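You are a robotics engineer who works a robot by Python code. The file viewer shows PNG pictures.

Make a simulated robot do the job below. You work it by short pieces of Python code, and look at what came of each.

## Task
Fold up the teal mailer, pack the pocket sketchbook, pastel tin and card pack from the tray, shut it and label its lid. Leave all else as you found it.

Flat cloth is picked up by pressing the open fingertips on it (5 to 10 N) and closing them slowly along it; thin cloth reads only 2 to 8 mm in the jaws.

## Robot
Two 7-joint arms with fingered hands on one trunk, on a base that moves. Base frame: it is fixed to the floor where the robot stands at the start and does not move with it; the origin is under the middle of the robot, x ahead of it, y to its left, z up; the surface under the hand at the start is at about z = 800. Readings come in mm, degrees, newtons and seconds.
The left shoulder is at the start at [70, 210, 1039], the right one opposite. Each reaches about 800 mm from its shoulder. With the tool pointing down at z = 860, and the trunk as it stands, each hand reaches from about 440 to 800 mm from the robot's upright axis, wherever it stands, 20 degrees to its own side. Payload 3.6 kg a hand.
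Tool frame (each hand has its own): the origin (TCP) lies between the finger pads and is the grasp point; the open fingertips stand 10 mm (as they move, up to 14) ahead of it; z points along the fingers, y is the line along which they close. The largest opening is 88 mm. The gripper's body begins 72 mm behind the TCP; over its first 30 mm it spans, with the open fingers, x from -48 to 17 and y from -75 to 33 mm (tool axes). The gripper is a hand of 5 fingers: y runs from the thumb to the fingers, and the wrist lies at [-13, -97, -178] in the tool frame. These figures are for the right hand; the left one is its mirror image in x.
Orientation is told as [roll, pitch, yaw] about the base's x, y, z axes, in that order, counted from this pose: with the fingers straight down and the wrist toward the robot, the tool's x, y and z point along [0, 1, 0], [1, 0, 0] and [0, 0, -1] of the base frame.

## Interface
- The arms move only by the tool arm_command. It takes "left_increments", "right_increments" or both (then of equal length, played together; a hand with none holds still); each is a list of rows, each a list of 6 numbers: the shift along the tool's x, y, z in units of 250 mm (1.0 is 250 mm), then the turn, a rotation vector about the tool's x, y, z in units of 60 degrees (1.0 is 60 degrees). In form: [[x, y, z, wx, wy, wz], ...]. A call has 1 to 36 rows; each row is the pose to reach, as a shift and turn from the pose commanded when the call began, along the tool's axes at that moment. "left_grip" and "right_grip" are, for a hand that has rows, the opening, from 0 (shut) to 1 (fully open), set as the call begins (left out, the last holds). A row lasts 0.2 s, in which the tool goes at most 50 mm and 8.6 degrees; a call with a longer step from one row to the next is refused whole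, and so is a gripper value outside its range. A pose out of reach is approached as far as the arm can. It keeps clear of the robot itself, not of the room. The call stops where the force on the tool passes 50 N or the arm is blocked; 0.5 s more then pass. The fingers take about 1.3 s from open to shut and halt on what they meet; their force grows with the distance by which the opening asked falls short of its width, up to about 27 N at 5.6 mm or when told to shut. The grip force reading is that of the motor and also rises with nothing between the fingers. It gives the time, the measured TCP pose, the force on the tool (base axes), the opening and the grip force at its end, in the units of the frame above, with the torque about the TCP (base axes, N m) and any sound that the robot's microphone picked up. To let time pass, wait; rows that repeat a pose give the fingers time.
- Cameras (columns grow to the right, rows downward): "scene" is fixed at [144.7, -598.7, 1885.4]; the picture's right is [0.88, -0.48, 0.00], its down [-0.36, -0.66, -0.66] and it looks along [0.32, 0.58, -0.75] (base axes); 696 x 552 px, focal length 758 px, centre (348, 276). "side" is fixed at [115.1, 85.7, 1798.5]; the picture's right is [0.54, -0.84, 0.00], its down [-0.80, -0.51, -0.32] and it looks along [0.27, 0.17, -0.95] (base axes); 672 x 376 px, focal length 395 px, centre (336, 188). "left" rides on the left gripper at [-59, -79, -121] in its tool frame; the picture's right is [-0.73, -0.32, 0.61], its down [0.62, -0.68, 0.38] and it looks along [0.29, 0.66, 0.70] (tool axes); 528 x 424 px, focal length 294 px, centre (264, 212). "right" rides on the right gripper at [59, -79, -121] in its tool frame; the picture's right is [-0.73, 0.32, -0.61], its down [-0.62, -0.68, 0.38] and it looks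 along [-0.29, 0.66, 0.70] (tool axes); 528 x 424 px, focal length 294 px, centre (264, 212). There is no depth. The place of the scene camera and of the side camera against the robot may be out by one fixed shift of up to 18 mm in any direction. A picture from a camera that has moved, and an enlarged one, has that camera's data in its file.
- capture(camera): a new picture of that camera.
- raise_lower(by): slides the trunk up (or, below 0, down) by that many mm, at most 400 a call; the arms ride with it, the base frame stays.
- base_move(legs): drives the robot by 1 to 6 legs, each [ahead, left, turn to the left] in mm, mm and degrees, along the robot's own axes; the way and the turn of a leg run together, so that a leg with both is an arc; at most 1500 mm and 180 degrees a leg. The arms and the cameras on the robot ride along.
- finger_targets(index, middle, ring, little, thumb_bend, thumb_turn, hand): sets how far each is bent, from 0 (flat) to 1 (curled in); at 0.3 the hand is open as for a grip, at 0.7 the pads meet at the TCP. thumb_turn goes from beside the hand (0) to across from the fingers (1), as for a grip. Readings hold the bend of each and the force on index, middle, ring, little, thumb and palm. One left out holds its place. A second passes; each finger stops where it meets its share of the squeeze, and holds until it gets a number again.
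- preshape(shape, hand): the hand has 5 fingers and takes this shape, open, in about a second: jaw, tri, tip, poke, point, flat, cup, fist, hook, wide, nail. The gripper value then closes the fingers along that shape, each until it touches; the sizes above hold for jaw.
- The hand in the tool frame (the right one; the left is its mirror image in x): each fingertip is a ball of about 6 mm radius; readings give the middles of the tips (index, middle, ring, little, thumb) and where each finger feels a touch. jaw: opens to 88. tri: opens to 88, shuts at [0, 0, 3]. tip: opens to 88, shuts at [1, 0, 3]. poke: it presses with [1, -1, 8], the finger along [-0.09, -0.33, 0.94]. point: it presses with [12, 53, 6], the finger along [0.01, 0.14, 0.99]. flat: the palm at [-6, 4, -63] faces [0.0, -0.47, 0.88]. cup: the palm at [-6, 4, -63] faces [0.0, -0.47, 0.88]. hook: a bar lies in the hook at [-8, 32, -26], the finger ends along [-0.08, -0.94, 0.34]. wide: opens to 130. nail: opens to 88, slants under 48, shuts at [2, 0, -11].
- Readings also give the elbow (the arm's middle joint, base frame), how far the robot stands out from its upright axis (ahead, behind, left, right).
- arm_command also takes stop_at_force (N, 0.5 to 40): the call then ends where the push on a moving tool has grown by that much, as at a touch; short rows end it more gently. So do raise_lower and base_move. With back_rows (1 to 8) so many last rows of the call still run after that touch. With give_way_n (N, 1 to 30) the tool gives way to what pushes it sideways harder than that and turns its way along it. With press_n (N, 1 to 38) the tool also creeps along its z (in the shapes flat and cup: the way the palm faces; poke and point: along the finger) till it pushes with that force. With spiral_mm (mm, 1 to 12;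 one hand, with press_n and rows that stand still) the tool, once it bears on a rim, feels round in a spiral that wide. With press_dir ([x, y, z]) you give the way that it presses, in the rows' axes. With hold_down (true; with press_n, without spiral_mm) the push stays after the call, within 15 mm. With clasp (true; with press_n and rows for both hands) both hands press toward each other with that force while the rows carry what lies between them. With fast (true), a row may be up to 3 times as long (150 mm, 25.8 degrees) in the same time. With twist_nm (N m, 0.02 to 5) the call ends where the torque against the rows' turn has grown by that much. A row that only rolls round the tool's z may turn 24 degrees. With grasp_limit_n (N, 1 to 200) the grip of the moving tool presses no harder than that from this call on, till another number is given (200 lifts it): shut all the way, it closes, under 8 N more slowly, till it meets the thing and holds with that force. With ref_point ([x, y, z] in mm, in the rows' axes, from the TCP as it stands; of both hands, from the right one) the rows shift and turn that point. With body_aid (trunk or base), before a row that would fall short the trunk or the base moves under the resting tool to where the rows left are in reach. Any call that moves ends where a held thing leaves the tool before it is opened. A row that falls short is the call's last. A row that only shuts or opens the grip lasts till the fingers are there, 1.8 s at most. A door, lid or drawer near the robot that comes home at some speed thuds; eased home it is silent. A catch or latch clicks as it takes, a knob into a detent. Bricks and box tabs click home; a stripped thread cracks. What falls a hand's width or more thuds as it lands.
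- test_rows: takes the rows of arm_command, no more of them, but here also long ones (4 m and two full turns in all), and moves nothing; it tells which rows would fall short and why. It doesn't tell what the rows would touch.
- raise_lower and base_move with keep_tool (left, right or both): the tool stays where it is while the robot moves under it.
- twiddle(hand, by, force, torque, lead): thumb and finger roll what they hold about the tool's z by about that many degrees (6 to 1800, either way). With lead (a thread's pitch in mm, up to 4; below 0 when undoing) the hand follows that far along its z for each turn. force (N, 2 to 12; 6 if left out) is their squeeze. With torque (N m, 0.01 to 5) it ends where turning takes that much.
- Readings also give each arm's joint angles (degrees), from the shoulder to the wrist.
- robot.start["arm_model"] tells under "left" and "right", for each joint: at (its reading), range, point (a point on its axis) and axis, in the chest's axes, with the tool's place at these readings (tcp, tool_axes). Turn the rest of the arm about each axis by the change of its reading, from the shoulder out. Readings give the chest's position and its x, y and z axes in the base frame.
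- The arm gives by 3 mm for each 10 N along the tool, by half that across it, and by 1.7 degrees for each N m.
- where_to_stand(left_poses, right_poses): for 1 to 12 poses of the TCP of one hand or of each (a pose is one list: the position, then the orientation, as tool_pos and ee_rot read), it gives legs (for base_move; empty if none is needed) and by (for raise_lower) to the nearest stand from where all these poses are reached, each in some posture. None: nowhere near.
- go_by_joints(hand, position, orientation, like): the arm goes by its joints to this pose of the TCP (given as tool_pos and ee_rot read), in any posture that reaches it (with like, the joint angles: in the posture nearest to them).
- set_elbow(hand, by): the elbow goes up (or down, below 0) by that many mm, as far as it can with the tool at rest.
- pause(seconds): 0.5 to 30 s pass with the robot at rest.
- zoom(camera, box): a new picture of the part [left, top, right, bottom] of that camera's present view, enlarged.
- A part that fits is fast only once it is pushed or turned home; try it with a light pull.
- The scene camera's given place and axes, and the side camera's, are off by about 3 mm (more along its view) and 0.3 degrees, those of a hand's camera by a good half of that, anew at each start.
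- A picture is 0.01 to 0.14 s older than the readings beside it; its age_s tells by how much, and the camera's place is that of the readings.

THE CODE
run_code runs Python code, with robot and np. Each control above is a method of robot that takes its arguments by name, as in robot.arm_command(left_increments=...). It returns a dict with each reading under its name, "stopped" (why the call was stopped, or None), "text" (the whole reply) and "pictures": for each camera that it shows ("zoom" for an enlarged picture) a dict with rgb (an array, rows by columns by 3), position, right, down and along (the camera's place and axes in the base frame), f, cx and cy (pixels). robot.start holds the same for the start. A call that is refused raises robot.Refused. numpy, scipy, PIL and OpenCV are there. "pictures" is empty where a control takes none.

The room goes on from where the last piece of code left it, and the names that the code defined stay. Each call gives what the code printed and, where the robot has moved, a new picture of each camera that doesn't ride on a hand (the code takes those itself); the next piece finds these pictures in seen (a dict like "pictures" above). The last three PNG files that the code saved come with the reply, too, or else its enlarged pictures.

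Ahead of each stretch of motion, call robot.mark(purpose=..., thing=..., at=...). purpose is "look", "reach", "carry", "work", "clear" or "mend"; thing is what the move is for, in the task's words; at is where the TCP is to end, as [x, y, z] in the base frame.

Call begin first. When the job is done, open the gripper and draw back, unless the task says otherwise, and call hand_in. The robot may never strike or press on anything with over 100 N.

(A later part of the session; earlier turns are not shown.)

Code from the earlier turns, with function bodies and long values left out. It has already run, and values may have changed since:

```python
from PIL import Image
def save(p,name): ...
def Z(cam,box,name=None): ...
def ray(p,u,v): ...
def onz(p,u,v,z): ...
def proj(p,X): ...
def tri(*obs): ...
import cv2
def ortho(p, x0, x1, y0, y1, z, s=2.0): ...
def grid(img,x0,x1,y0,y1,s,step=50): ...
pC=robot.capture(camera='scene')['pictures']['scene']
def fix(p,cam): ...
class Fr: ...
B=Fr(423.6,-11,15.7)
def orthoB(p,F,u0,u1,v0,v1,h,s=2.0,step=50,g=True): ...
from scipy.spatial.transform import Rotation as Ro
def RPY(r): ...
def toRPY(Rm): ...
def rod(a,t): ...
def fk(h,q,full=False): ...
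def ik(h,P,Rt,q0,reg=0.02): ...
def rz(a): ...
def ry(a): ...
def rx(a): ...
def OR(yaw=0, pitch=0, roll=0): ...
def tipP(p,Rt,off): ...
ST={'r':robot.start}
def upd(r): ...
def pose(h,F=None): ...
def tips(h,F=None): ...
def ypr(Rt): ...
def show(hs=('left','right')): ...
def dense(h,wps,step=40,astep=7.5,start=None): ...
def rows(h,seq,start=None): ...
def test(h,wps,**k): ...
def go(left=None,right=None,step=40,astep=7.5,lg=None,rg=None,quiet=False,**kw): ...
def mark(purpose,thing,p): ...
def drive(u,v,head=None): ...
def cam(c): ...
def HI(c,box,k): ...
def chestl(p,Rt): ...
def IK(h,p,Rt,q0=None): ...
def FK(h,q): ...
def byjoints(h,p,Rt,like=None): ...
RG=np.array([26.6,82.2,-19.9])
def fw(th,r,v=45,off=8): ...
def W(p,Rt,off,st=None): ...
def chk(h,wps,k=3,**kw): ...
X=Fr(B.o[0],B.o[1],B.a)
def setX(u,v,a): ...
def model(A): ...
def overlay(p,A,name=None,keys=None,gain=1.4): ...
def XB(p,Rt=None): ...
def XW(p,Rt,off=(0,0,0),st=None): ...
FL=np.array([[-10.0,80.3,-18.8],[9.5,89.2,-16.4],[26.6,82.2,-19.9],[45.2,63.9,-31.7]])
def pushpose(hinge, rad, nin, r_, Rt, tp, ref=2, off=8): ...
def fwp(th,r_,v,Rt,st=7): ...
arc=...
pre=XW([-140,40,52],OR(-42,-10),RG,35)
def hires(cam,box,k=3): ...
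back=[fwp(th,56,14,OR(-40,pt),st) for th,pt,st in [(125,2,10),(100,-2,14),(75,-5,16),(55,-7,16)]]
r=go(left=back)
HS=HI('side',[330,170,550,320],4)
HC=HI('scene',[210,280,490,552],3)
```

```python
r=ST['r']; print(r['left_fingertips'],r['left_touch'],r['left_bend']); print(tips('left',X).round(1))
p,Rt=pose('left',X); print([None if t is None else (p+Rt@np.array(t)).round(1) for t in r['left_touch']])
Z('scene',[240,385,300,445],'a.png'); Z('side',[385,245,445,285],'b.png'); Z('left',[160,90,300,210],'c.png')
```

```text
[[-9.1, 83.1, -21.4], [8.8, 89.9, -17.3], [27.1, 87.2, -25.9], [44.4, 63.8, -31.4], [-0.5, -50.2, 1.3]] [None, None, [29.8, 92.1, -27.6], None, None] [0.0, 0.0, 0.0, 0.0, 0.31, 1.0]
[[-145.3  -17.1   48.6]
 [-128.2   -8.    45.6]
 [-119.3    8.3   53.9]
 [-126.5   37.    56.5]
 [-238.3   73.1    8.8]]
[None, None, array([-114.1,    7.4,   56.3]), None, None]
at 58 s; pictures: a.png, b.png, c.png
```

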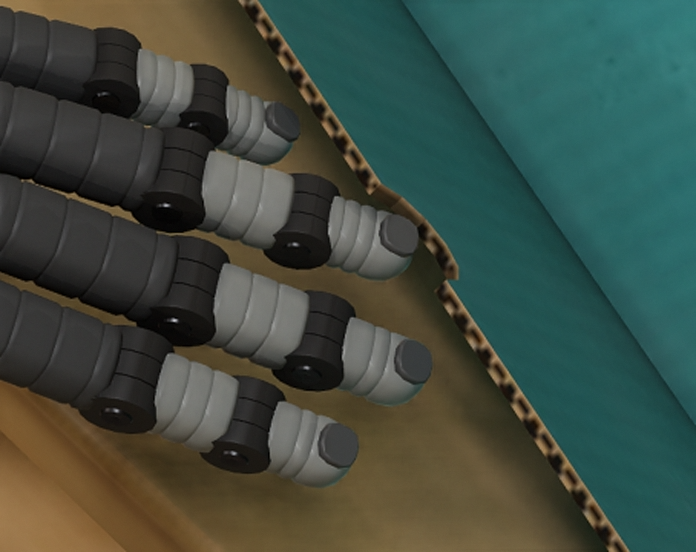

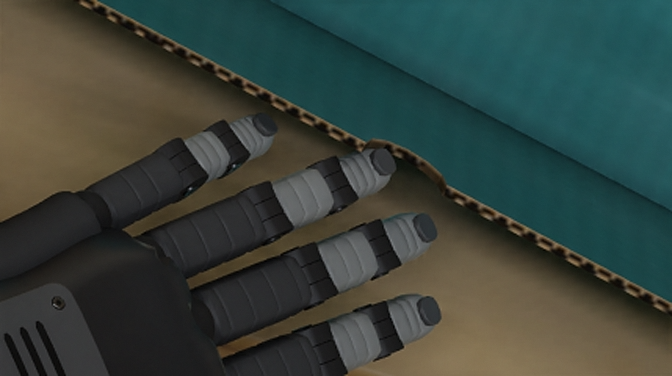

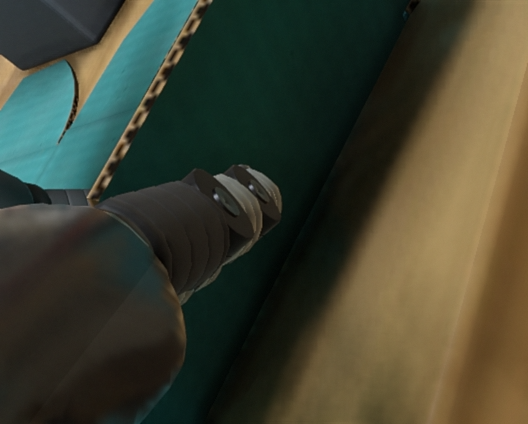

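```python
p,Rt=pose('left',X)
w=[XW(p+[-6,0,13],Rt,st=7),XW(p+[-18,2,24],Rt,st=10),XW(p+[-25,40,65],Rt,st=25)]
mark('clear','teal mailer front wall',w[-1][0])
r=go(left=w)
HS=HI('side',[330,170,550,320],4); HC=HI('scene',[210,280,490,552],3)
overlay(HS,{'f':70},'a.png'); overlay(HC,{'f':70},'b.png')
```

```text
t 59.4 stopped: None
  ! left hand out of reach, approached as far as the arm can: row 7 (row 7: joint 4 at its end (1 is at the shoulder); short by 10.0 mm and 0.0 degrees)
left tcp [-165.9  104.    56.1] ypr [-49.8  -5.9  -0.5] F [-1.   0.1  0.5] gap 119.2 ff [0.0, 0.1, 0.0, 0.0, 0.0, 0.1] q [ 61  62 -96 144  27 -50  47]
at 59 s; pictures: scene, side, a.png, b.png
```

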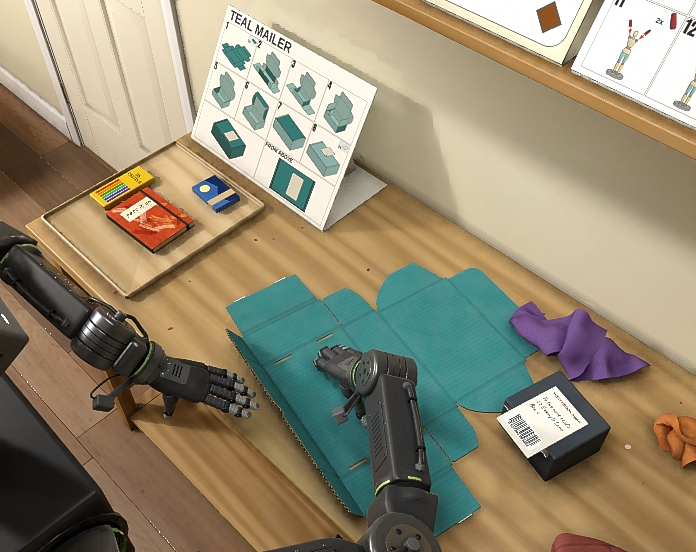

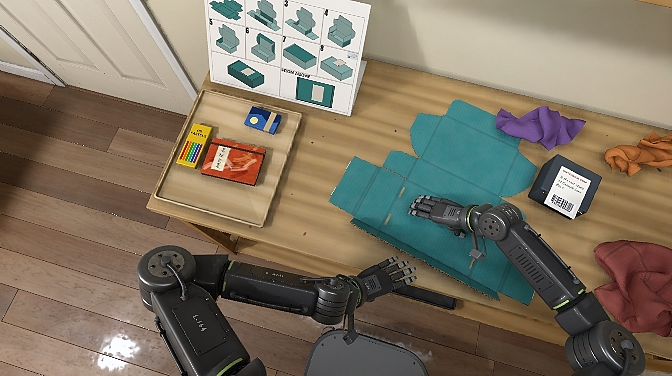

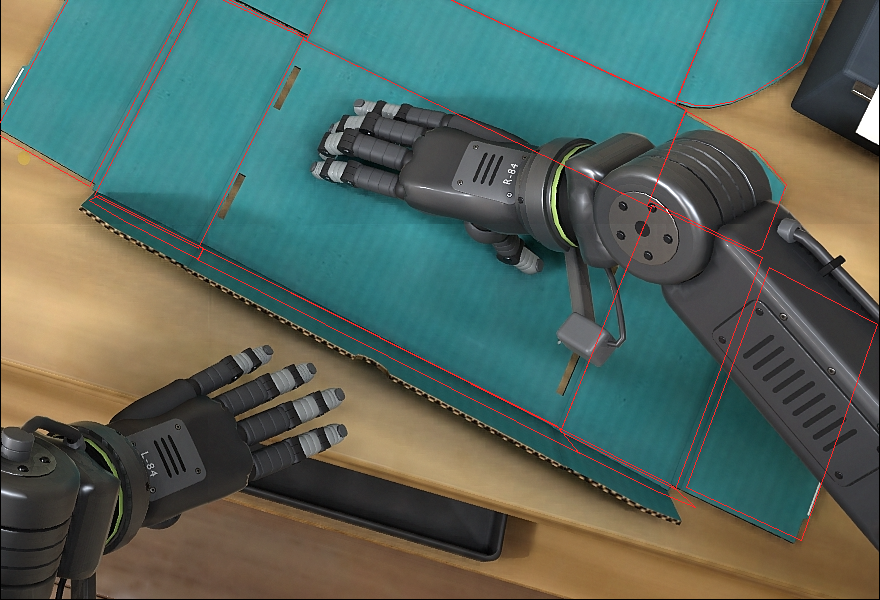

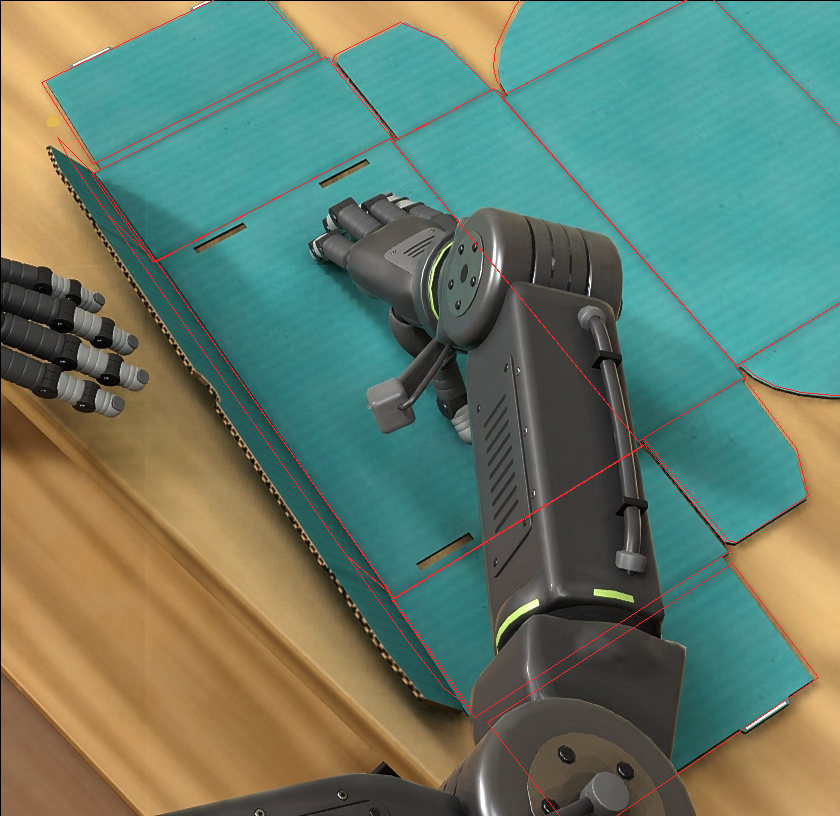

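```python
def cmdpose(h):
    p,Rt=pose(h); F=np.array(ST['r'][h+'_wrist_force'])@B.R
    if np.linalg.norm(F)<2.5: return p,Rt
    Fl=Rt.T@F; return p-Rt@(Fl*[0.15,0.15,0.33]),Rt
def rows(h,seq,start=None):
    p0,R_0=start or cmdpose(h)
    return [np.r_[R_0.T@(p-p0)/250,np.degrees(Ro.from_matrix(R_0.T@Rt).as_rotvec())/60].round(5).tolist() for p,Rt in seq]
def still(h,n,**kw):
    r=upd(robot.arm_command(**{h+'_increments':[[0]*6]*n},**kw)); show((h,)); return r
p,Rt=pose('right',X)
mark('mend','teal mailer',[-82,10,3])
go(right=[XW(p+[0,0,9],Rt,st=5),XW([-25,0,6],OR(88),st=20)], left=[([-190,170,20],OR(-52,-16),14)])
path=[XW([-66,0,3],OR(88),st=16),XW([-73.5,0,2.5],OR(88),st=6)]
u0=np.array([35,-2,-10.9]); u1=np.array([-8,12,2.0])
for t in np.linspace(0,1,9)[1:]:
    setX(*(u0+(u1-u0)*t)); path.append(XW([-73.5,0,2.5],OR(88),st=8))
print(tips('left').round())
test('right',path)
```

```text
t 62.0 stopped: None
left tcp [-190.1  169.4   20.3] ypr [-52.  -15.8  -0.1] F [-0.6  1.3  0.1] gap 119.2 ff [0.0, 0.0, 0.1, 0.0, 0.0, 0.1] q [ 44  81 -95 141  -1 -21  54]
right tcp [11.   1.  -0.5] ypr [77.2  1.8  0.5] F [ 0.   0.4 -1. ] gap 129.2 ff [0.1, 0.0, 0.1, 0.0, 0.0, 0.0] q [ 61  29 -80  87  80 -52 -26]
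[[-152.  105.   64.]
 [-133.  110.   61.]
 [-123.  127.   62.]
 [-122.  155.   66.]
 [-220.  207.    5.]]
right 13 every row is in reach
right fingertips at the last pose, as now bent (base frame): [[318.0, 45.0, 815.0], [332.0, 49.0, 814.0], [345.0, 52.0, 818.0], [362.0, 51.0, 835.0], [361.0, -91.0, 817.0]]
at 62 s; pictures: scene, side
```

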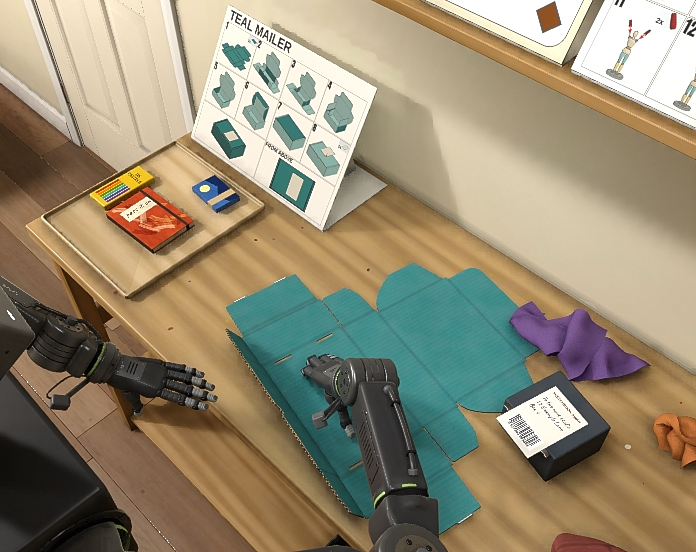

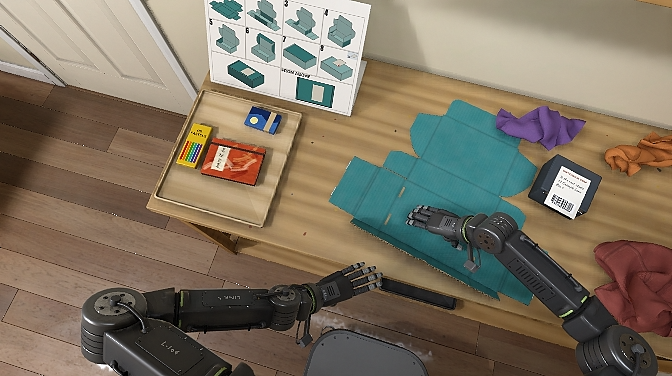

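```python
lw=[([-175,235,75],OR(-55,-14),45),([-60,300,110],OR(-55,-10),45),([100,245,100],OR(-55,-8),40)]
test('left',lw)
p,Rt=pose('right')
mark('mend','teal mailer',path[-1][0])
go(left=lw,right=[(p+[-4,0,2.5],Rt)]+[(path[0][0],path[0][1],14)]+path[1:])
HS=HI('side',[310,80,600,330],3); HC=HI('scene',[180,230,660,552],2)
overlay(HS,{'f':60},'a.png'); overlay(HC,{'f':60},'b.png')
```

```text
left 11 every row is in reach
left fingertips at the last pose, as now bent (base frame): [[508.0, 197.0, 933.0], [526.0, 206.0, 929.0], [531.0, 225.0, 931.0], [528.0, 251.0, 939.0], [415.0, 285.0, 892.0]]
t 65.4 stopped: None
left tcp [ 99.5 244.   99.9] ypr [-54.9  -7.8  -0.3] F [-0.1  0.2 -0.5] gap 119.2 ff [0.1, 0.0, 0.0, 0.1, 0.0, 0.0] q [ 73  54 -81  82 108 -46 -40]
right tcp [-81.2  10.    4.1] ypr [89.9  0.1  0.1] F [-0.6  0.8  0.8] gap 129.8 ff [0.5, 0.0, 0.0, 0.0, 0.0, 0.0] q [ 59  36 -84 106  78 -51 -26]
at 65 s; pictures: scene, side, a.png, b.png
```

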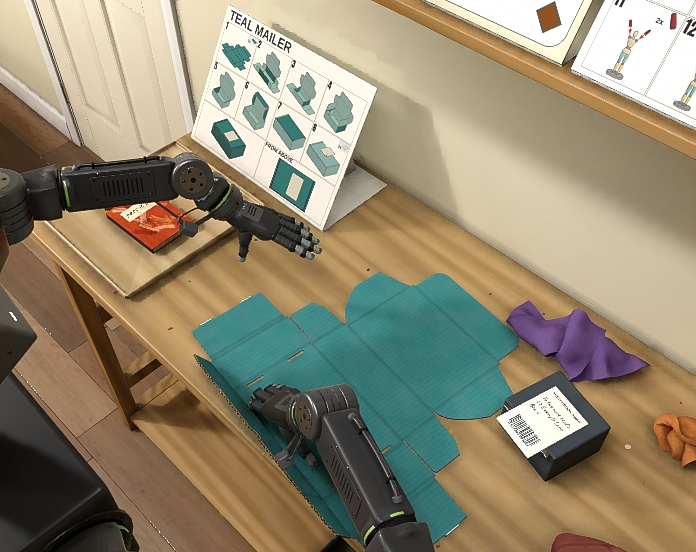

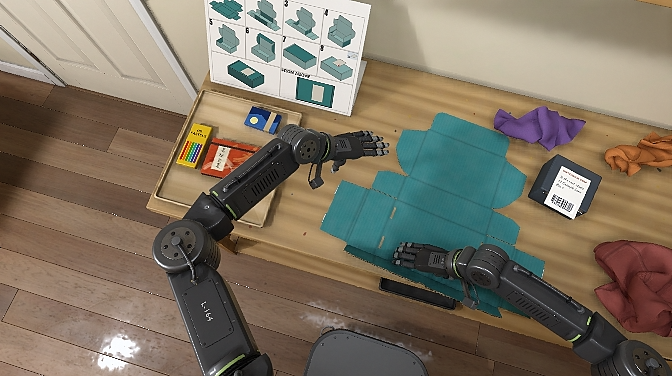

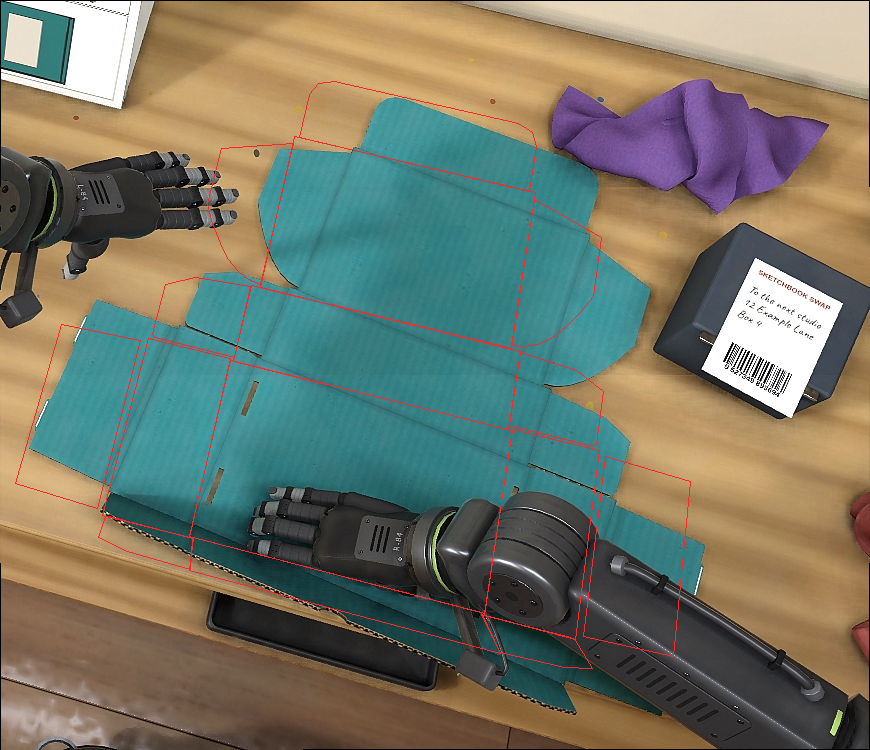

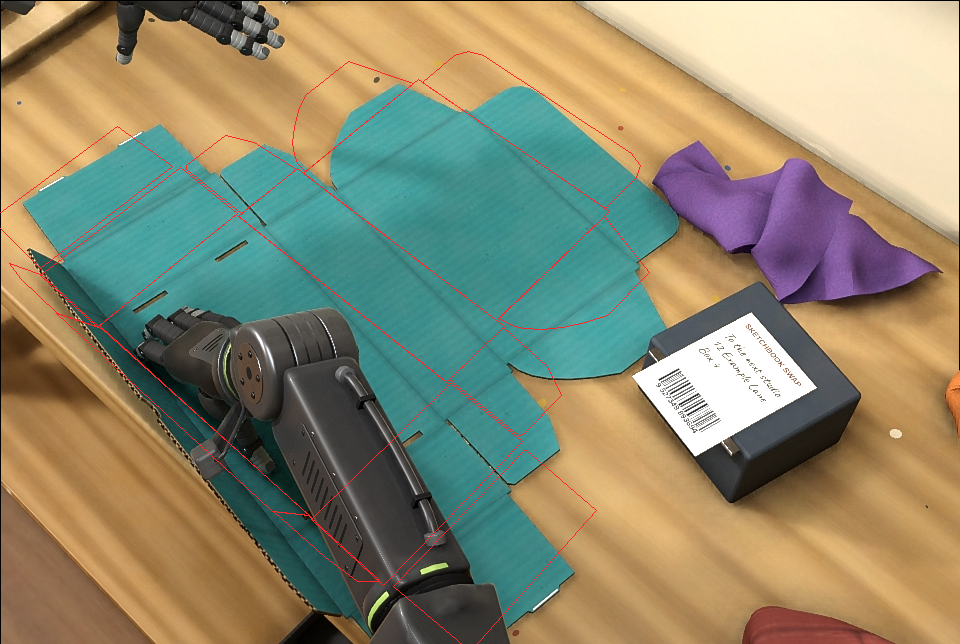

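```python
from scipy.optimize import minimize
def masks(p):
    rgb=cv2.GaussianBlur(np.asarray(p['rgb']).astype('uint8'),(3,3),0); hsv=cv2.cvtColor(rgb,cv2.COLOR_RGB2HSV).astype(int)
    H,S,V=hsv[...,0],hsv[...,1],hsv[...,2]
    teal=(H>78)&(H<100)&(S>90)&(V>25); bg=(H>8)&(H<30)&(S>70)&(V>55)
    return teal,bg
def render(p,A):
    m=np.zeros(p['rgb'].shape[:2],np.uint8)
    for k,pl in model(A).items():
        Wp=X.w(pl)
        if ((Wp-p['position'])@np.array(p['along'])).min()<10: continue
        cv2.fillPoly(m,[np.round((proj(p,Wp)-0.5)*16).astype(np.int32)],255,cv2.LINE_AA,4)
    return m/255.
def fit(ps,A,free=(),posefree=True,it=2):
    M=[masks(p) for p in ps]; A=dict(A); uva=np.array(X.uva,float)
    x=np.r_[uva if posefree else [],[A.get(k,0) for k in free]]; n=3 if posefree else 0
    def cost(x):
        if posefree: setX(*x[:3])
        A.update(dict(zip(free,x[n:]))); c=0
        for p,(t,b) in zip(ps,M):
            m=render(p,A); c+=(m[b].sum()+(1-m[t]).sum())
        return c
    sc=np.r_[[4,4,1.5] if posefree else [],[6]*len(free)]
    for i in range(it):
        s=minimize(cost,x,method='Nelder-Mead',options=dict(initial_simplex=np.vstack([x,x+np.diag(sc)/(1+i)]),xatol=0.1,fatol=2,maxfev=150*len(x))); x=s.x
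    c=cost(x); print('uva',np.round(X.uva,1),{k:round(float(v),1) for k,v in A.items()},round(c)); return A
setX(-15,0,-6)
A=fit([HS,HC],{'f':60},('f',))
overlay(HS,A,'a.png'); overlay(HC,A,'b.png')
```

```text
uva [-17.3   1.5  -6.5] {'f': 63.7} 8324
at 65 s; pictures: a.png, b.png
```

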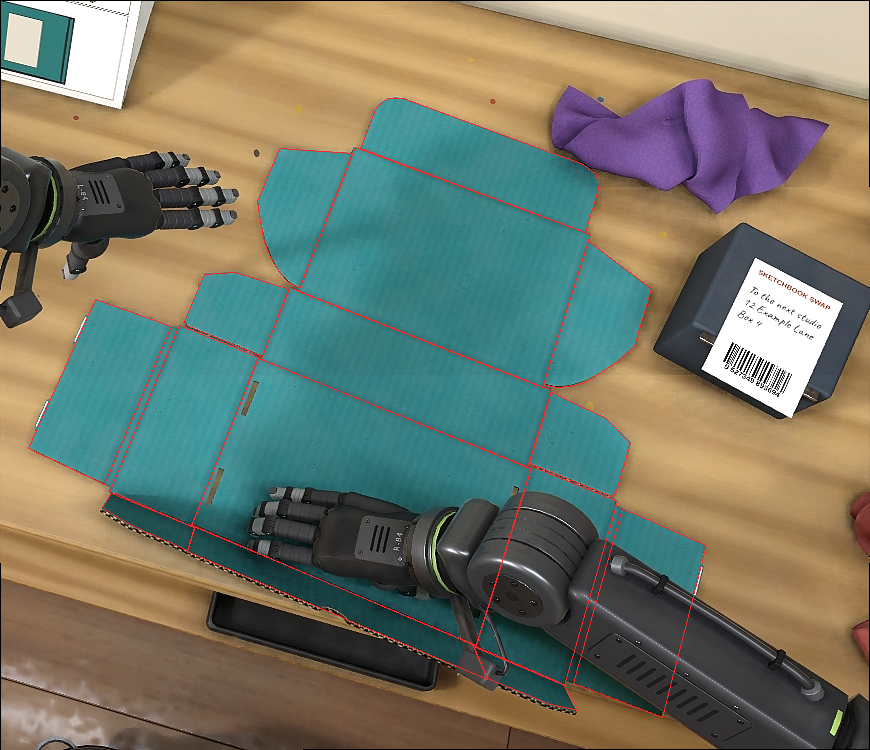

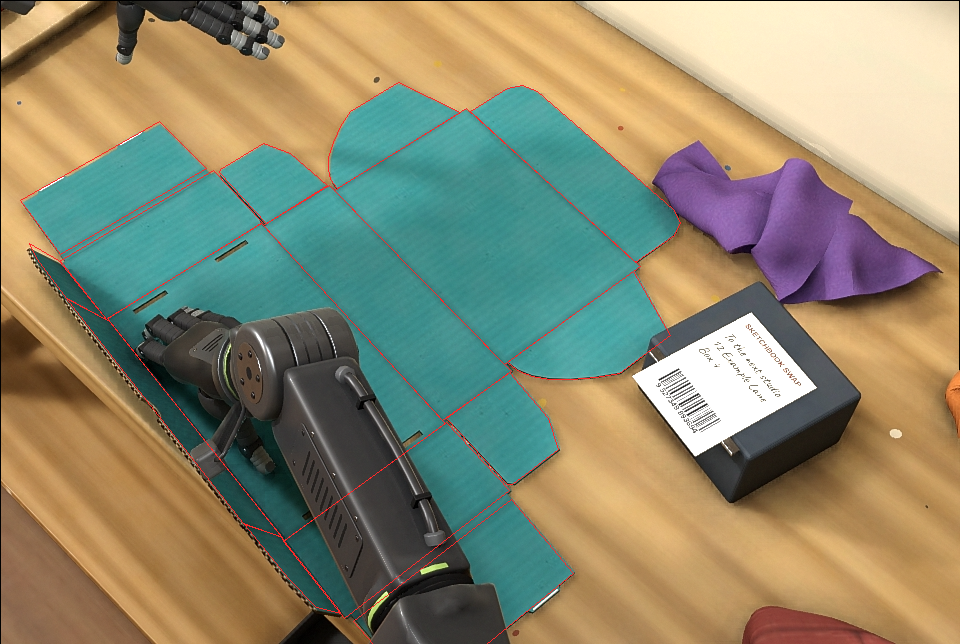

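```python
mark('reach','teal mailer back wall',XB([178,160,15]))
r=upd(robot.preshape(hand='left',shape='nail')); print(r['left_fingertips'],r['left_bend'])
p,Rt=pose('right',X)
go(left=[XW([160,185,55],OR(-48,-10),st=20)],right=[XW([-58,2,9],OR(86),st=14),XW([-33,-5,5],OR(65),st=14)],lg=0.15)
r=ST['r']; print(r['left_fingertips'],r['left_bend'])
mark('work','teal mailer',XB([-33,-5,-4]))
r=still('right',7,press_n=28,hold_down=True); print(tips('right',X).round(1))
save(cam('left'),'a.png'); 
pz=proj(pC,B.w(pose('left')[0])); Z('scene',[pz[0]-45,pz[1]-45,pz[0]+35,pz[1]+20],'b.png'); Z('left',[190,170,390,330],'c.png')
```

```text
[[-0.3, 50.9, 0.7], [7.1, -3.4, -34.1], [21.7, -5.8, -39.4], [31.8, -5.6, -46.1], [-0.5, -50.2, 1.3]] [0.3, 0.89, 0.91, 0.91, 0.34, 0.99]
t 68.3 stopped: None
left tcp [163.5 169.2  54.4] ypr [-54.7 -10.1   0.1] F [-0.3  0.2  0.3] gap 11.9 ff [0.0, 0.0, 0.0, 0.1, 0.1, 0.1] q [ 71  35 -81  61 109 -42 -45]
right tcp [-51.8  -0.4   3.6] ypr [58.1  0.   0. ] F [ 0.9 -0.4 -0.3] gap 129.8 ff [0.1, 0.0, 0.0, 0.1, 0.1, 0.0] q [ 53  37 -79 111  49 -53  16]
[[-3.6, 6.8, -13.6], [7.9, -3.8, -40.4], [20.6, -5.3, -46.5], [29.1, -6.7, -53.0], [-2.4, -9.6, -13.9]] [0.76, 0.94, 0.96, 0.97, 0.5, 1.0]
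t 70.4 stopped: None
right tcp [-51.2   0.2  -7.1] ypr [58.2 -1.  -0.4] F [-2.3 -4.4 31.2] gap 129.9 ff [0.6, 15.7, 0.0, 0.0, 14.4, 0.0] q [ 52  37 -79 109  48 -51  16]
[[ -8.5  60.3   6.6]
 [  5.5  56.6   6.4]
 [ 17.   49.2   9.5]
 [ 29.3  35.6  26.8]
 [-65.1 -70.6   5.7]]
at 70 s; pictures: scene, side, a.png, b.png, c.png
```

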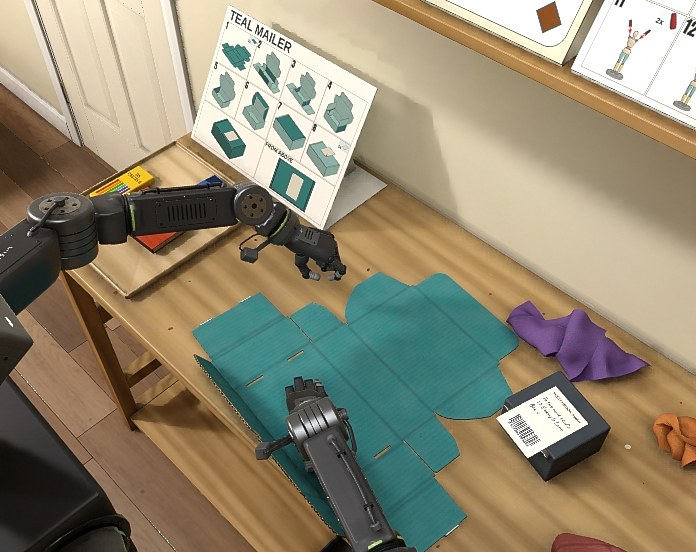

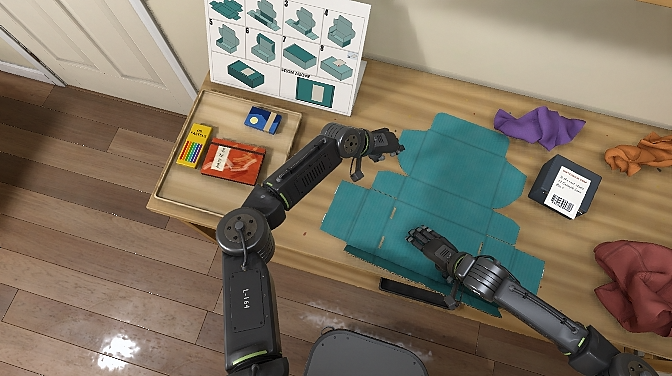

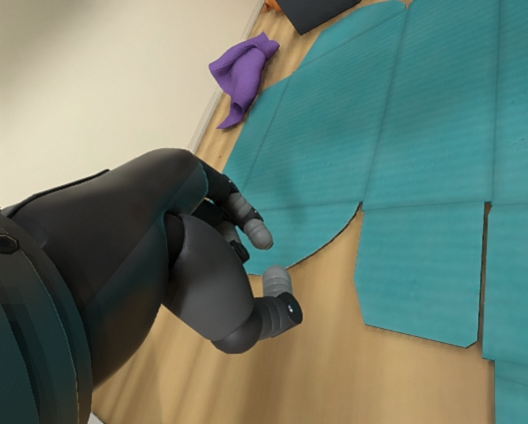

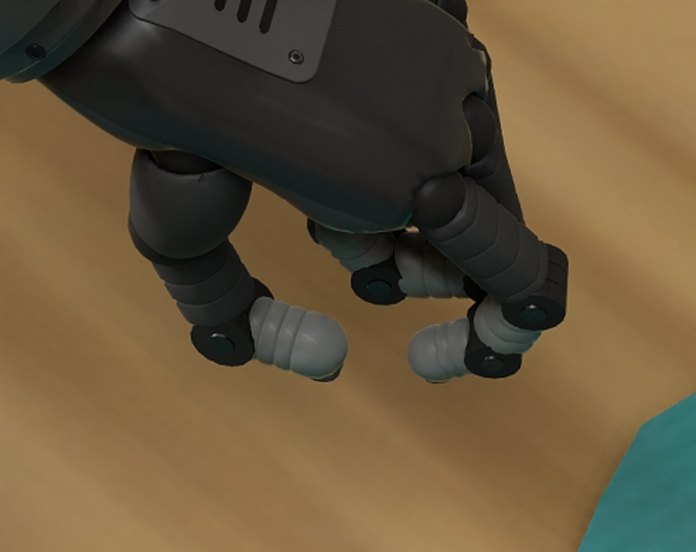

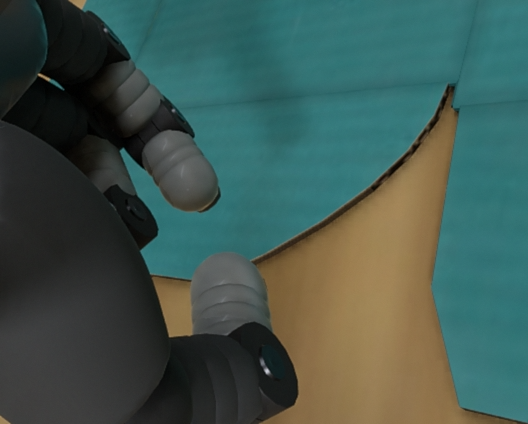

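```python
r=ST['r']; print(r['left_fingertips'],r['left_bend'])
zs=fix(Z('scene',[pz[0]-45,pz[1]-45,pz[0]+35,pz[1]+20]),'scene'); zl=Z('left',[190,170,390,330])
p,Rt=pose('left')
def tool(h,Wp): p,Rt=pose(h); return Rt.T@(B.l(Wp)-p)
def onx(h,pic,u,v,x):
    o,d=ray(pic,u,v); a=tool(h,o); b=tool(h,o+d)-a; return a+b*(x-a[0])/b[0]
for nm,a,b in [('hub',(222,345),(268,358)),('ball',(319,343),(227,286)),('iball',(433,352),(191,186))]:
    Wp,e=tri((zs,*a),(zl,*b)); print(nm,tool('left',Wp).round(1),np.round(e,1))
print(onx('left',zl,268,358,-9.5),onx('left',zl,227,286,-2.4),onx('left',zl,191,186,-3.6))
print(onx('left',zs,222,345,-9.5),onx('left',zs,319,343,-2.4),onx('left',zs,338,376,-2.4))
pl=HI('left',[0,0,528,424],2); overlay(pl,A,'a.png',gain=1.1)
Z('scene',[pz[0]-22,pz[1]-18,pz[0]+18,pz[1]+8],'b.png')
```

```text
[[-1.7, 13.5, -9.2], [7.0, -2.5, -40.1], [20.1, -6.0, -46.3], [31.5, -7.1, -52.0], [-1.8, -13.0, -11.3]] [0.73, 0.93, 0.95, 0.96, 0.5, 1.0]
hub [ -9.1 -30.4 -19.5] [0.5 0.5]
ball [ -3.5 -12.  -13.3] [1.3 1.3]
iball [ -3.4  12.3 -10.8] [1.4 1.4]
[ -9.5        -30.55945563 -19.15565739] [-2.4        -9.83030324 -8.32041284] [-3.6        13.31536307 -8.34099729]
[ -9.5        -29.89256468 -20.60943008] [ -2.4        -11.73206631 -13.8118696 ] [-2.4        -9.75092511 -3.44506741]
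at 70 s; pictures: a.png, b.png
```

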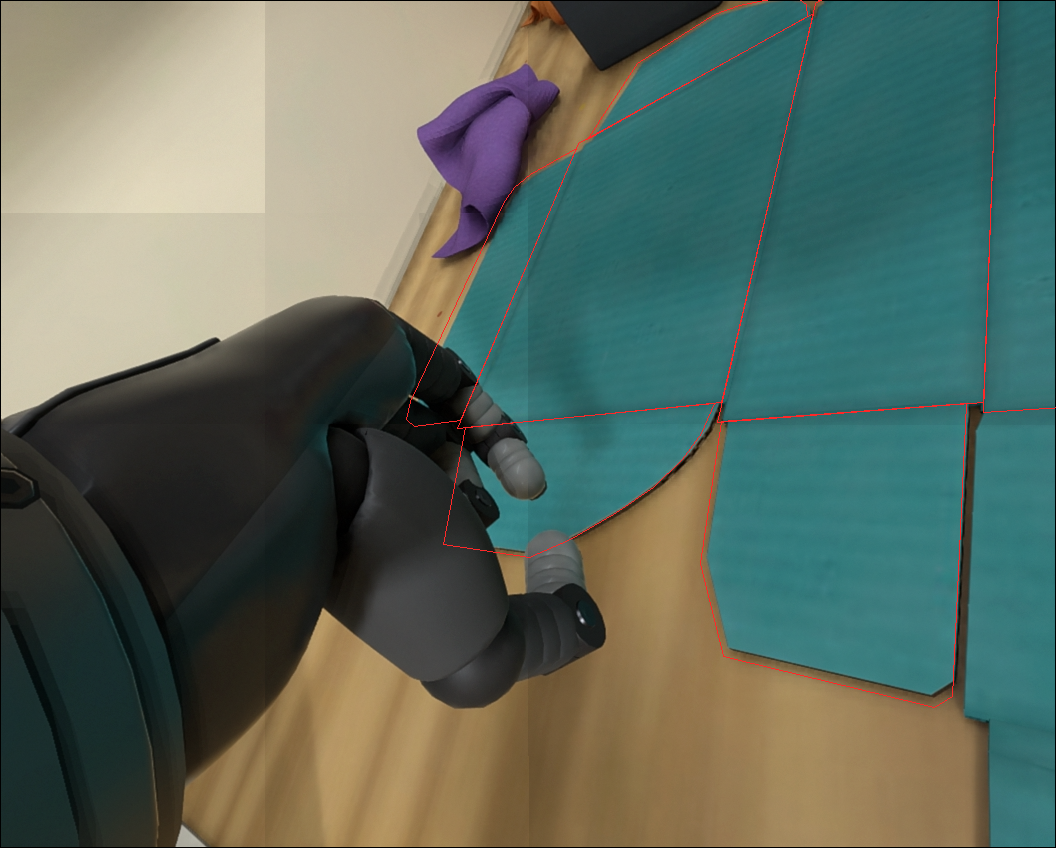

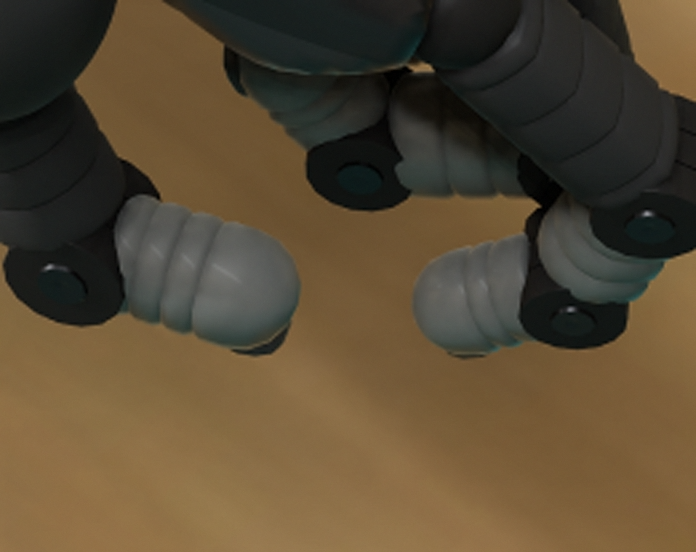

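```python
mark('reach','teal mailer back wall',XB([180,152,2]))
r=upd(robot.finger_targets(hand='left',index=0,middle=0,ring=0,little=0)); print(r['left_fingertips'],r['left_bend'])
TN=np.array(r['left_fingertips'][4])
Rs=OR(-50,-10); d=np.array([np.cos(np.radians(50)),-np.sin(np.radians(50)),0]); e0=np.array([180,152.5,0.])
if TN[1]>-20:
    go(left=[XW(e0-13*d+[0,0,24],Rs,TN,18),XW(e0-13*d+[0,0,13],Rs,TN,6)])
    print(tips('left',X).round(1))
    overlay(HI('left',[130,130,450,400],3),A,'a.png',gain=1.1)
```

```text
[[-9.0, 76.8, -18.2], [8.0, 61.5, -6.2], [24.7, 54.1, -10.3], [39.1, 42.7, -22.5], [-1.8, -13.0, -11.3]] [0.05, 0.23, 0.28, 0.38, 0.5, 1.0]
t 74.7 stopped: None
left tcp [181.2 133.    5.3] ypr [-56.3 -10.2   0.1] F [-0.6  0.7 -0.7] gap 79.1 ff [0.0, 0.1, 0.1, 0.0, 0.0, 0.0] q [ 66  21 -78  40 114 -43 -60]
[[223.2  89.1  40. ]
 [244.9  94.2  36.8]
 [253.1 111.3  39.2]
 [252.7 138.5  46.7]
 [171.5 163.1  14.1]]
at 75 s; pictures: scene, side, a.png
```

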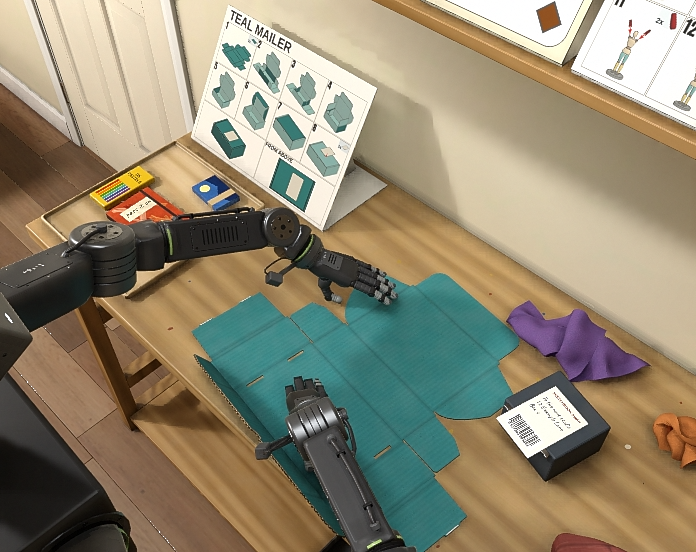

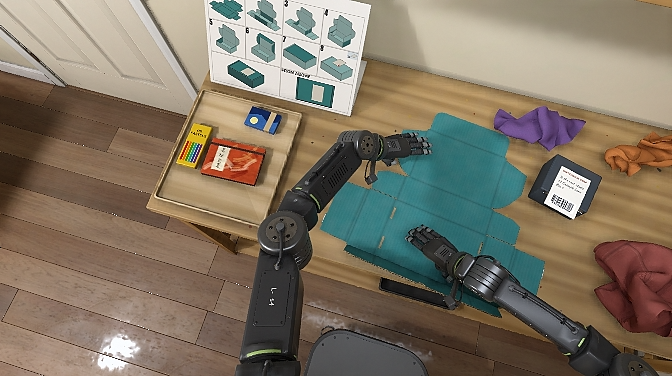

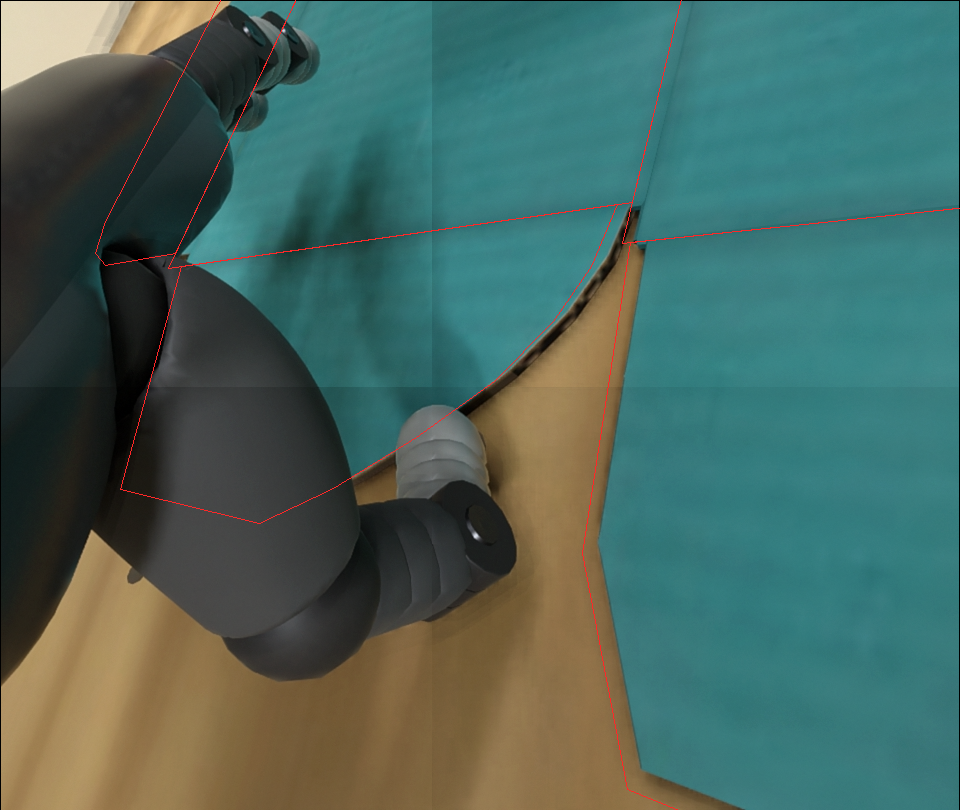

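```python
def pdir(h,v=(0,0,-1)): return (pose(h)[1].T@np.array(v,float)).round(4).tolist()
def touch(h,F=None):
    p,Rt=pose(h,F or X); return [None if t is None else (p+Rt@np.array(t)).round(1).tolist() for t in ST['r'].get(h+'_touch',[])]
mark('work','teal mailer back wall',XB(e0+4*d))
r=still('left',4,press_n=3,press_dir=pdir('left')); print(tips('left',X)[4].round(1),touch('left'),r['left_fingertips'][4],r.get('left_touch'))
p,Rt=cmdpose('left'); dB=B.R.T@X.R@d
r=go(left=[(p+12*dB,Rt,3)],press_n=3,press_dir=pdir('left')); print(tips('left',X)[4].round(1),touch('left'),r['left_fingertips'][4],r.get('left_touch'))
overlay(HI('left',[170,170,400,360],4),A,'a.png',gain=1.1,keys=['base'])
pz=proj(cam('scene'),X.w(e0)); Z('scene',[pz[0]-30,pz[1]-25,pz[0]+30,pz[1]+20],'b.png')
```

```text
t 75.9 stopped: None
left tcp [182.  132.    0.2] ypr [-56.4 -10.2   0.1] F [0.2 0.6 0.2] gap 79.1 ff [0.0, 0.1, 0.0, 0.1, 0.0, 0.1] q [ 66  20 -77  39 114 -43 -61]
[172.4 162.2   9. ] [] [-1.8, -13.0, -11.3] None
t 77.2 stopped: None
left tcp [186.1 124.9  -3.4] ypr [-56.4 -10.2  -0. ] F [-2.5  1.8  4.8] gap 79.0 ff [0.0, 0.0, 0.0, 0.1, 5.7, 0.1] q [ 66  16 -76  33 115 -44 -64]
[177.3 155.6   5.4] [None, None, None, None, [179.8, 155.6, 0.1]] [-1.8, -13.0, -11.3] [None, None, None, None, [0.1, -12.3, -5.8]]
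at 77 s; pictures: scene, side, a.png, b.png
```

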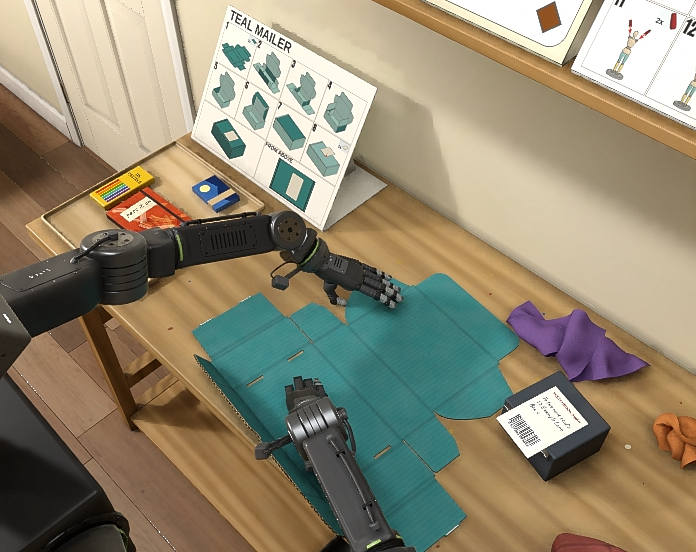

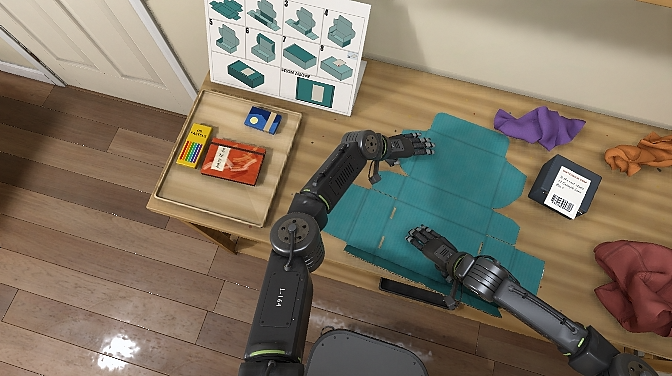

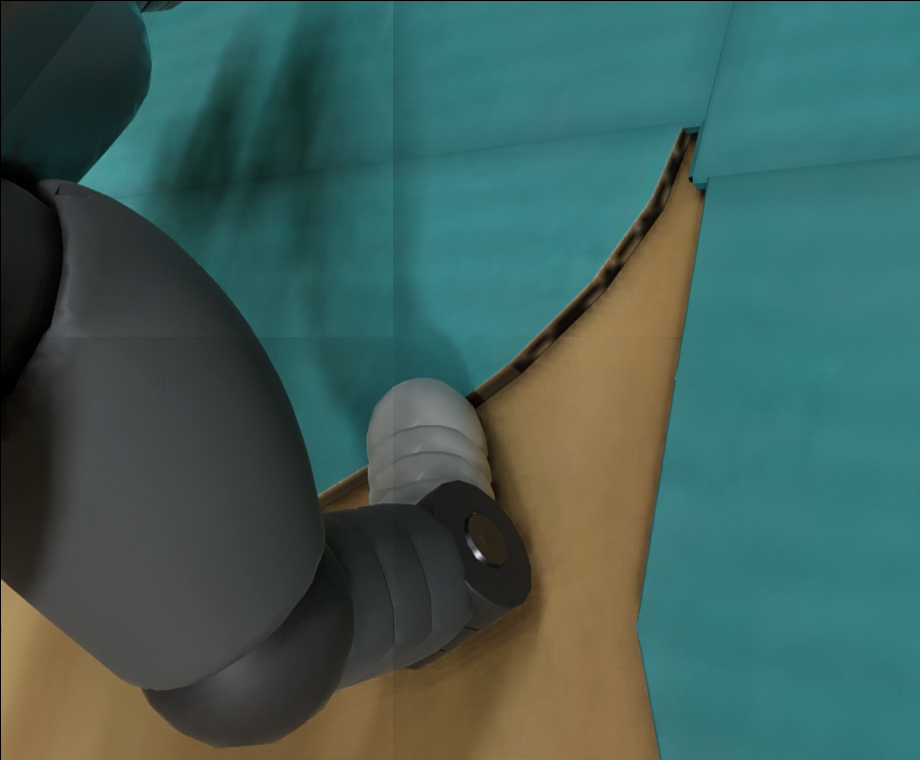

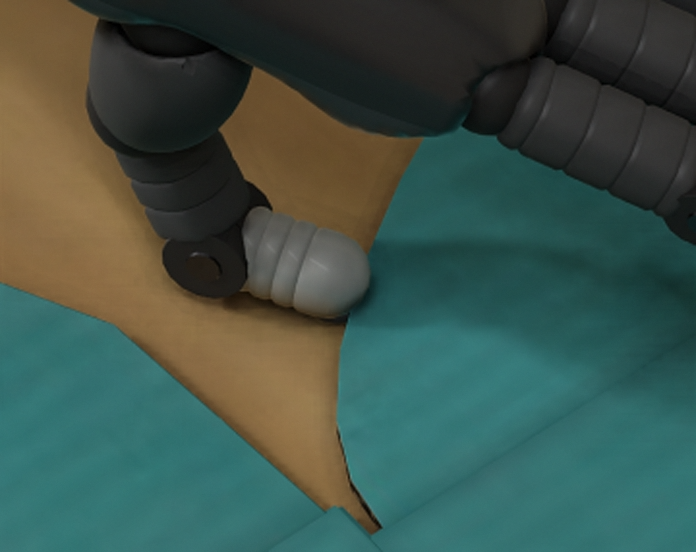

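```python
def step(h,dv,n,**kw):
    p,Rt=pose(h); v=Rt.T@np.array(dv,float)/250
    r=upd(robot.arm_command(**{h+'_increments':[np.r_[v*(i+1)/n,0,0,0].tolist() for i in range(n)]},**kw)); show((h,)); return r
r=step('left',5*dB,3,press_n=3,press_dir=pdir('left')); print(tips('left',X)[4].round(1),touch('left'),r['left_fingertips'][4],r.get('left_touch'))
save(HI('left',[170,170,400,360],4),'a.png')
Z('scene',[pz[0]-30,pz[1]-25,pz[0]+30,pz[1]+20],'b.png')
```

```text
t 78.4 stopped: None
left tcp [189.6 123.1  -2.9] ypr [-56.4 -10.1   0.1] F [-5.7  6.9  4.8] gap 80.3 ff [0.0, 0.0, 0.1, 0.0, 10.1, 0.0] q [ 66  15 -76  30 115 -45 -65]
[180.  154.1   5.7] [None, None, None, None, [182.6, 153.6, 0.6]] [-2.6, -13.6, -11.2] [None, None, None, None, [-0.9, -12.4, -5.8]]
at 78 s; pictures: scene, side, a.png, b.png
```

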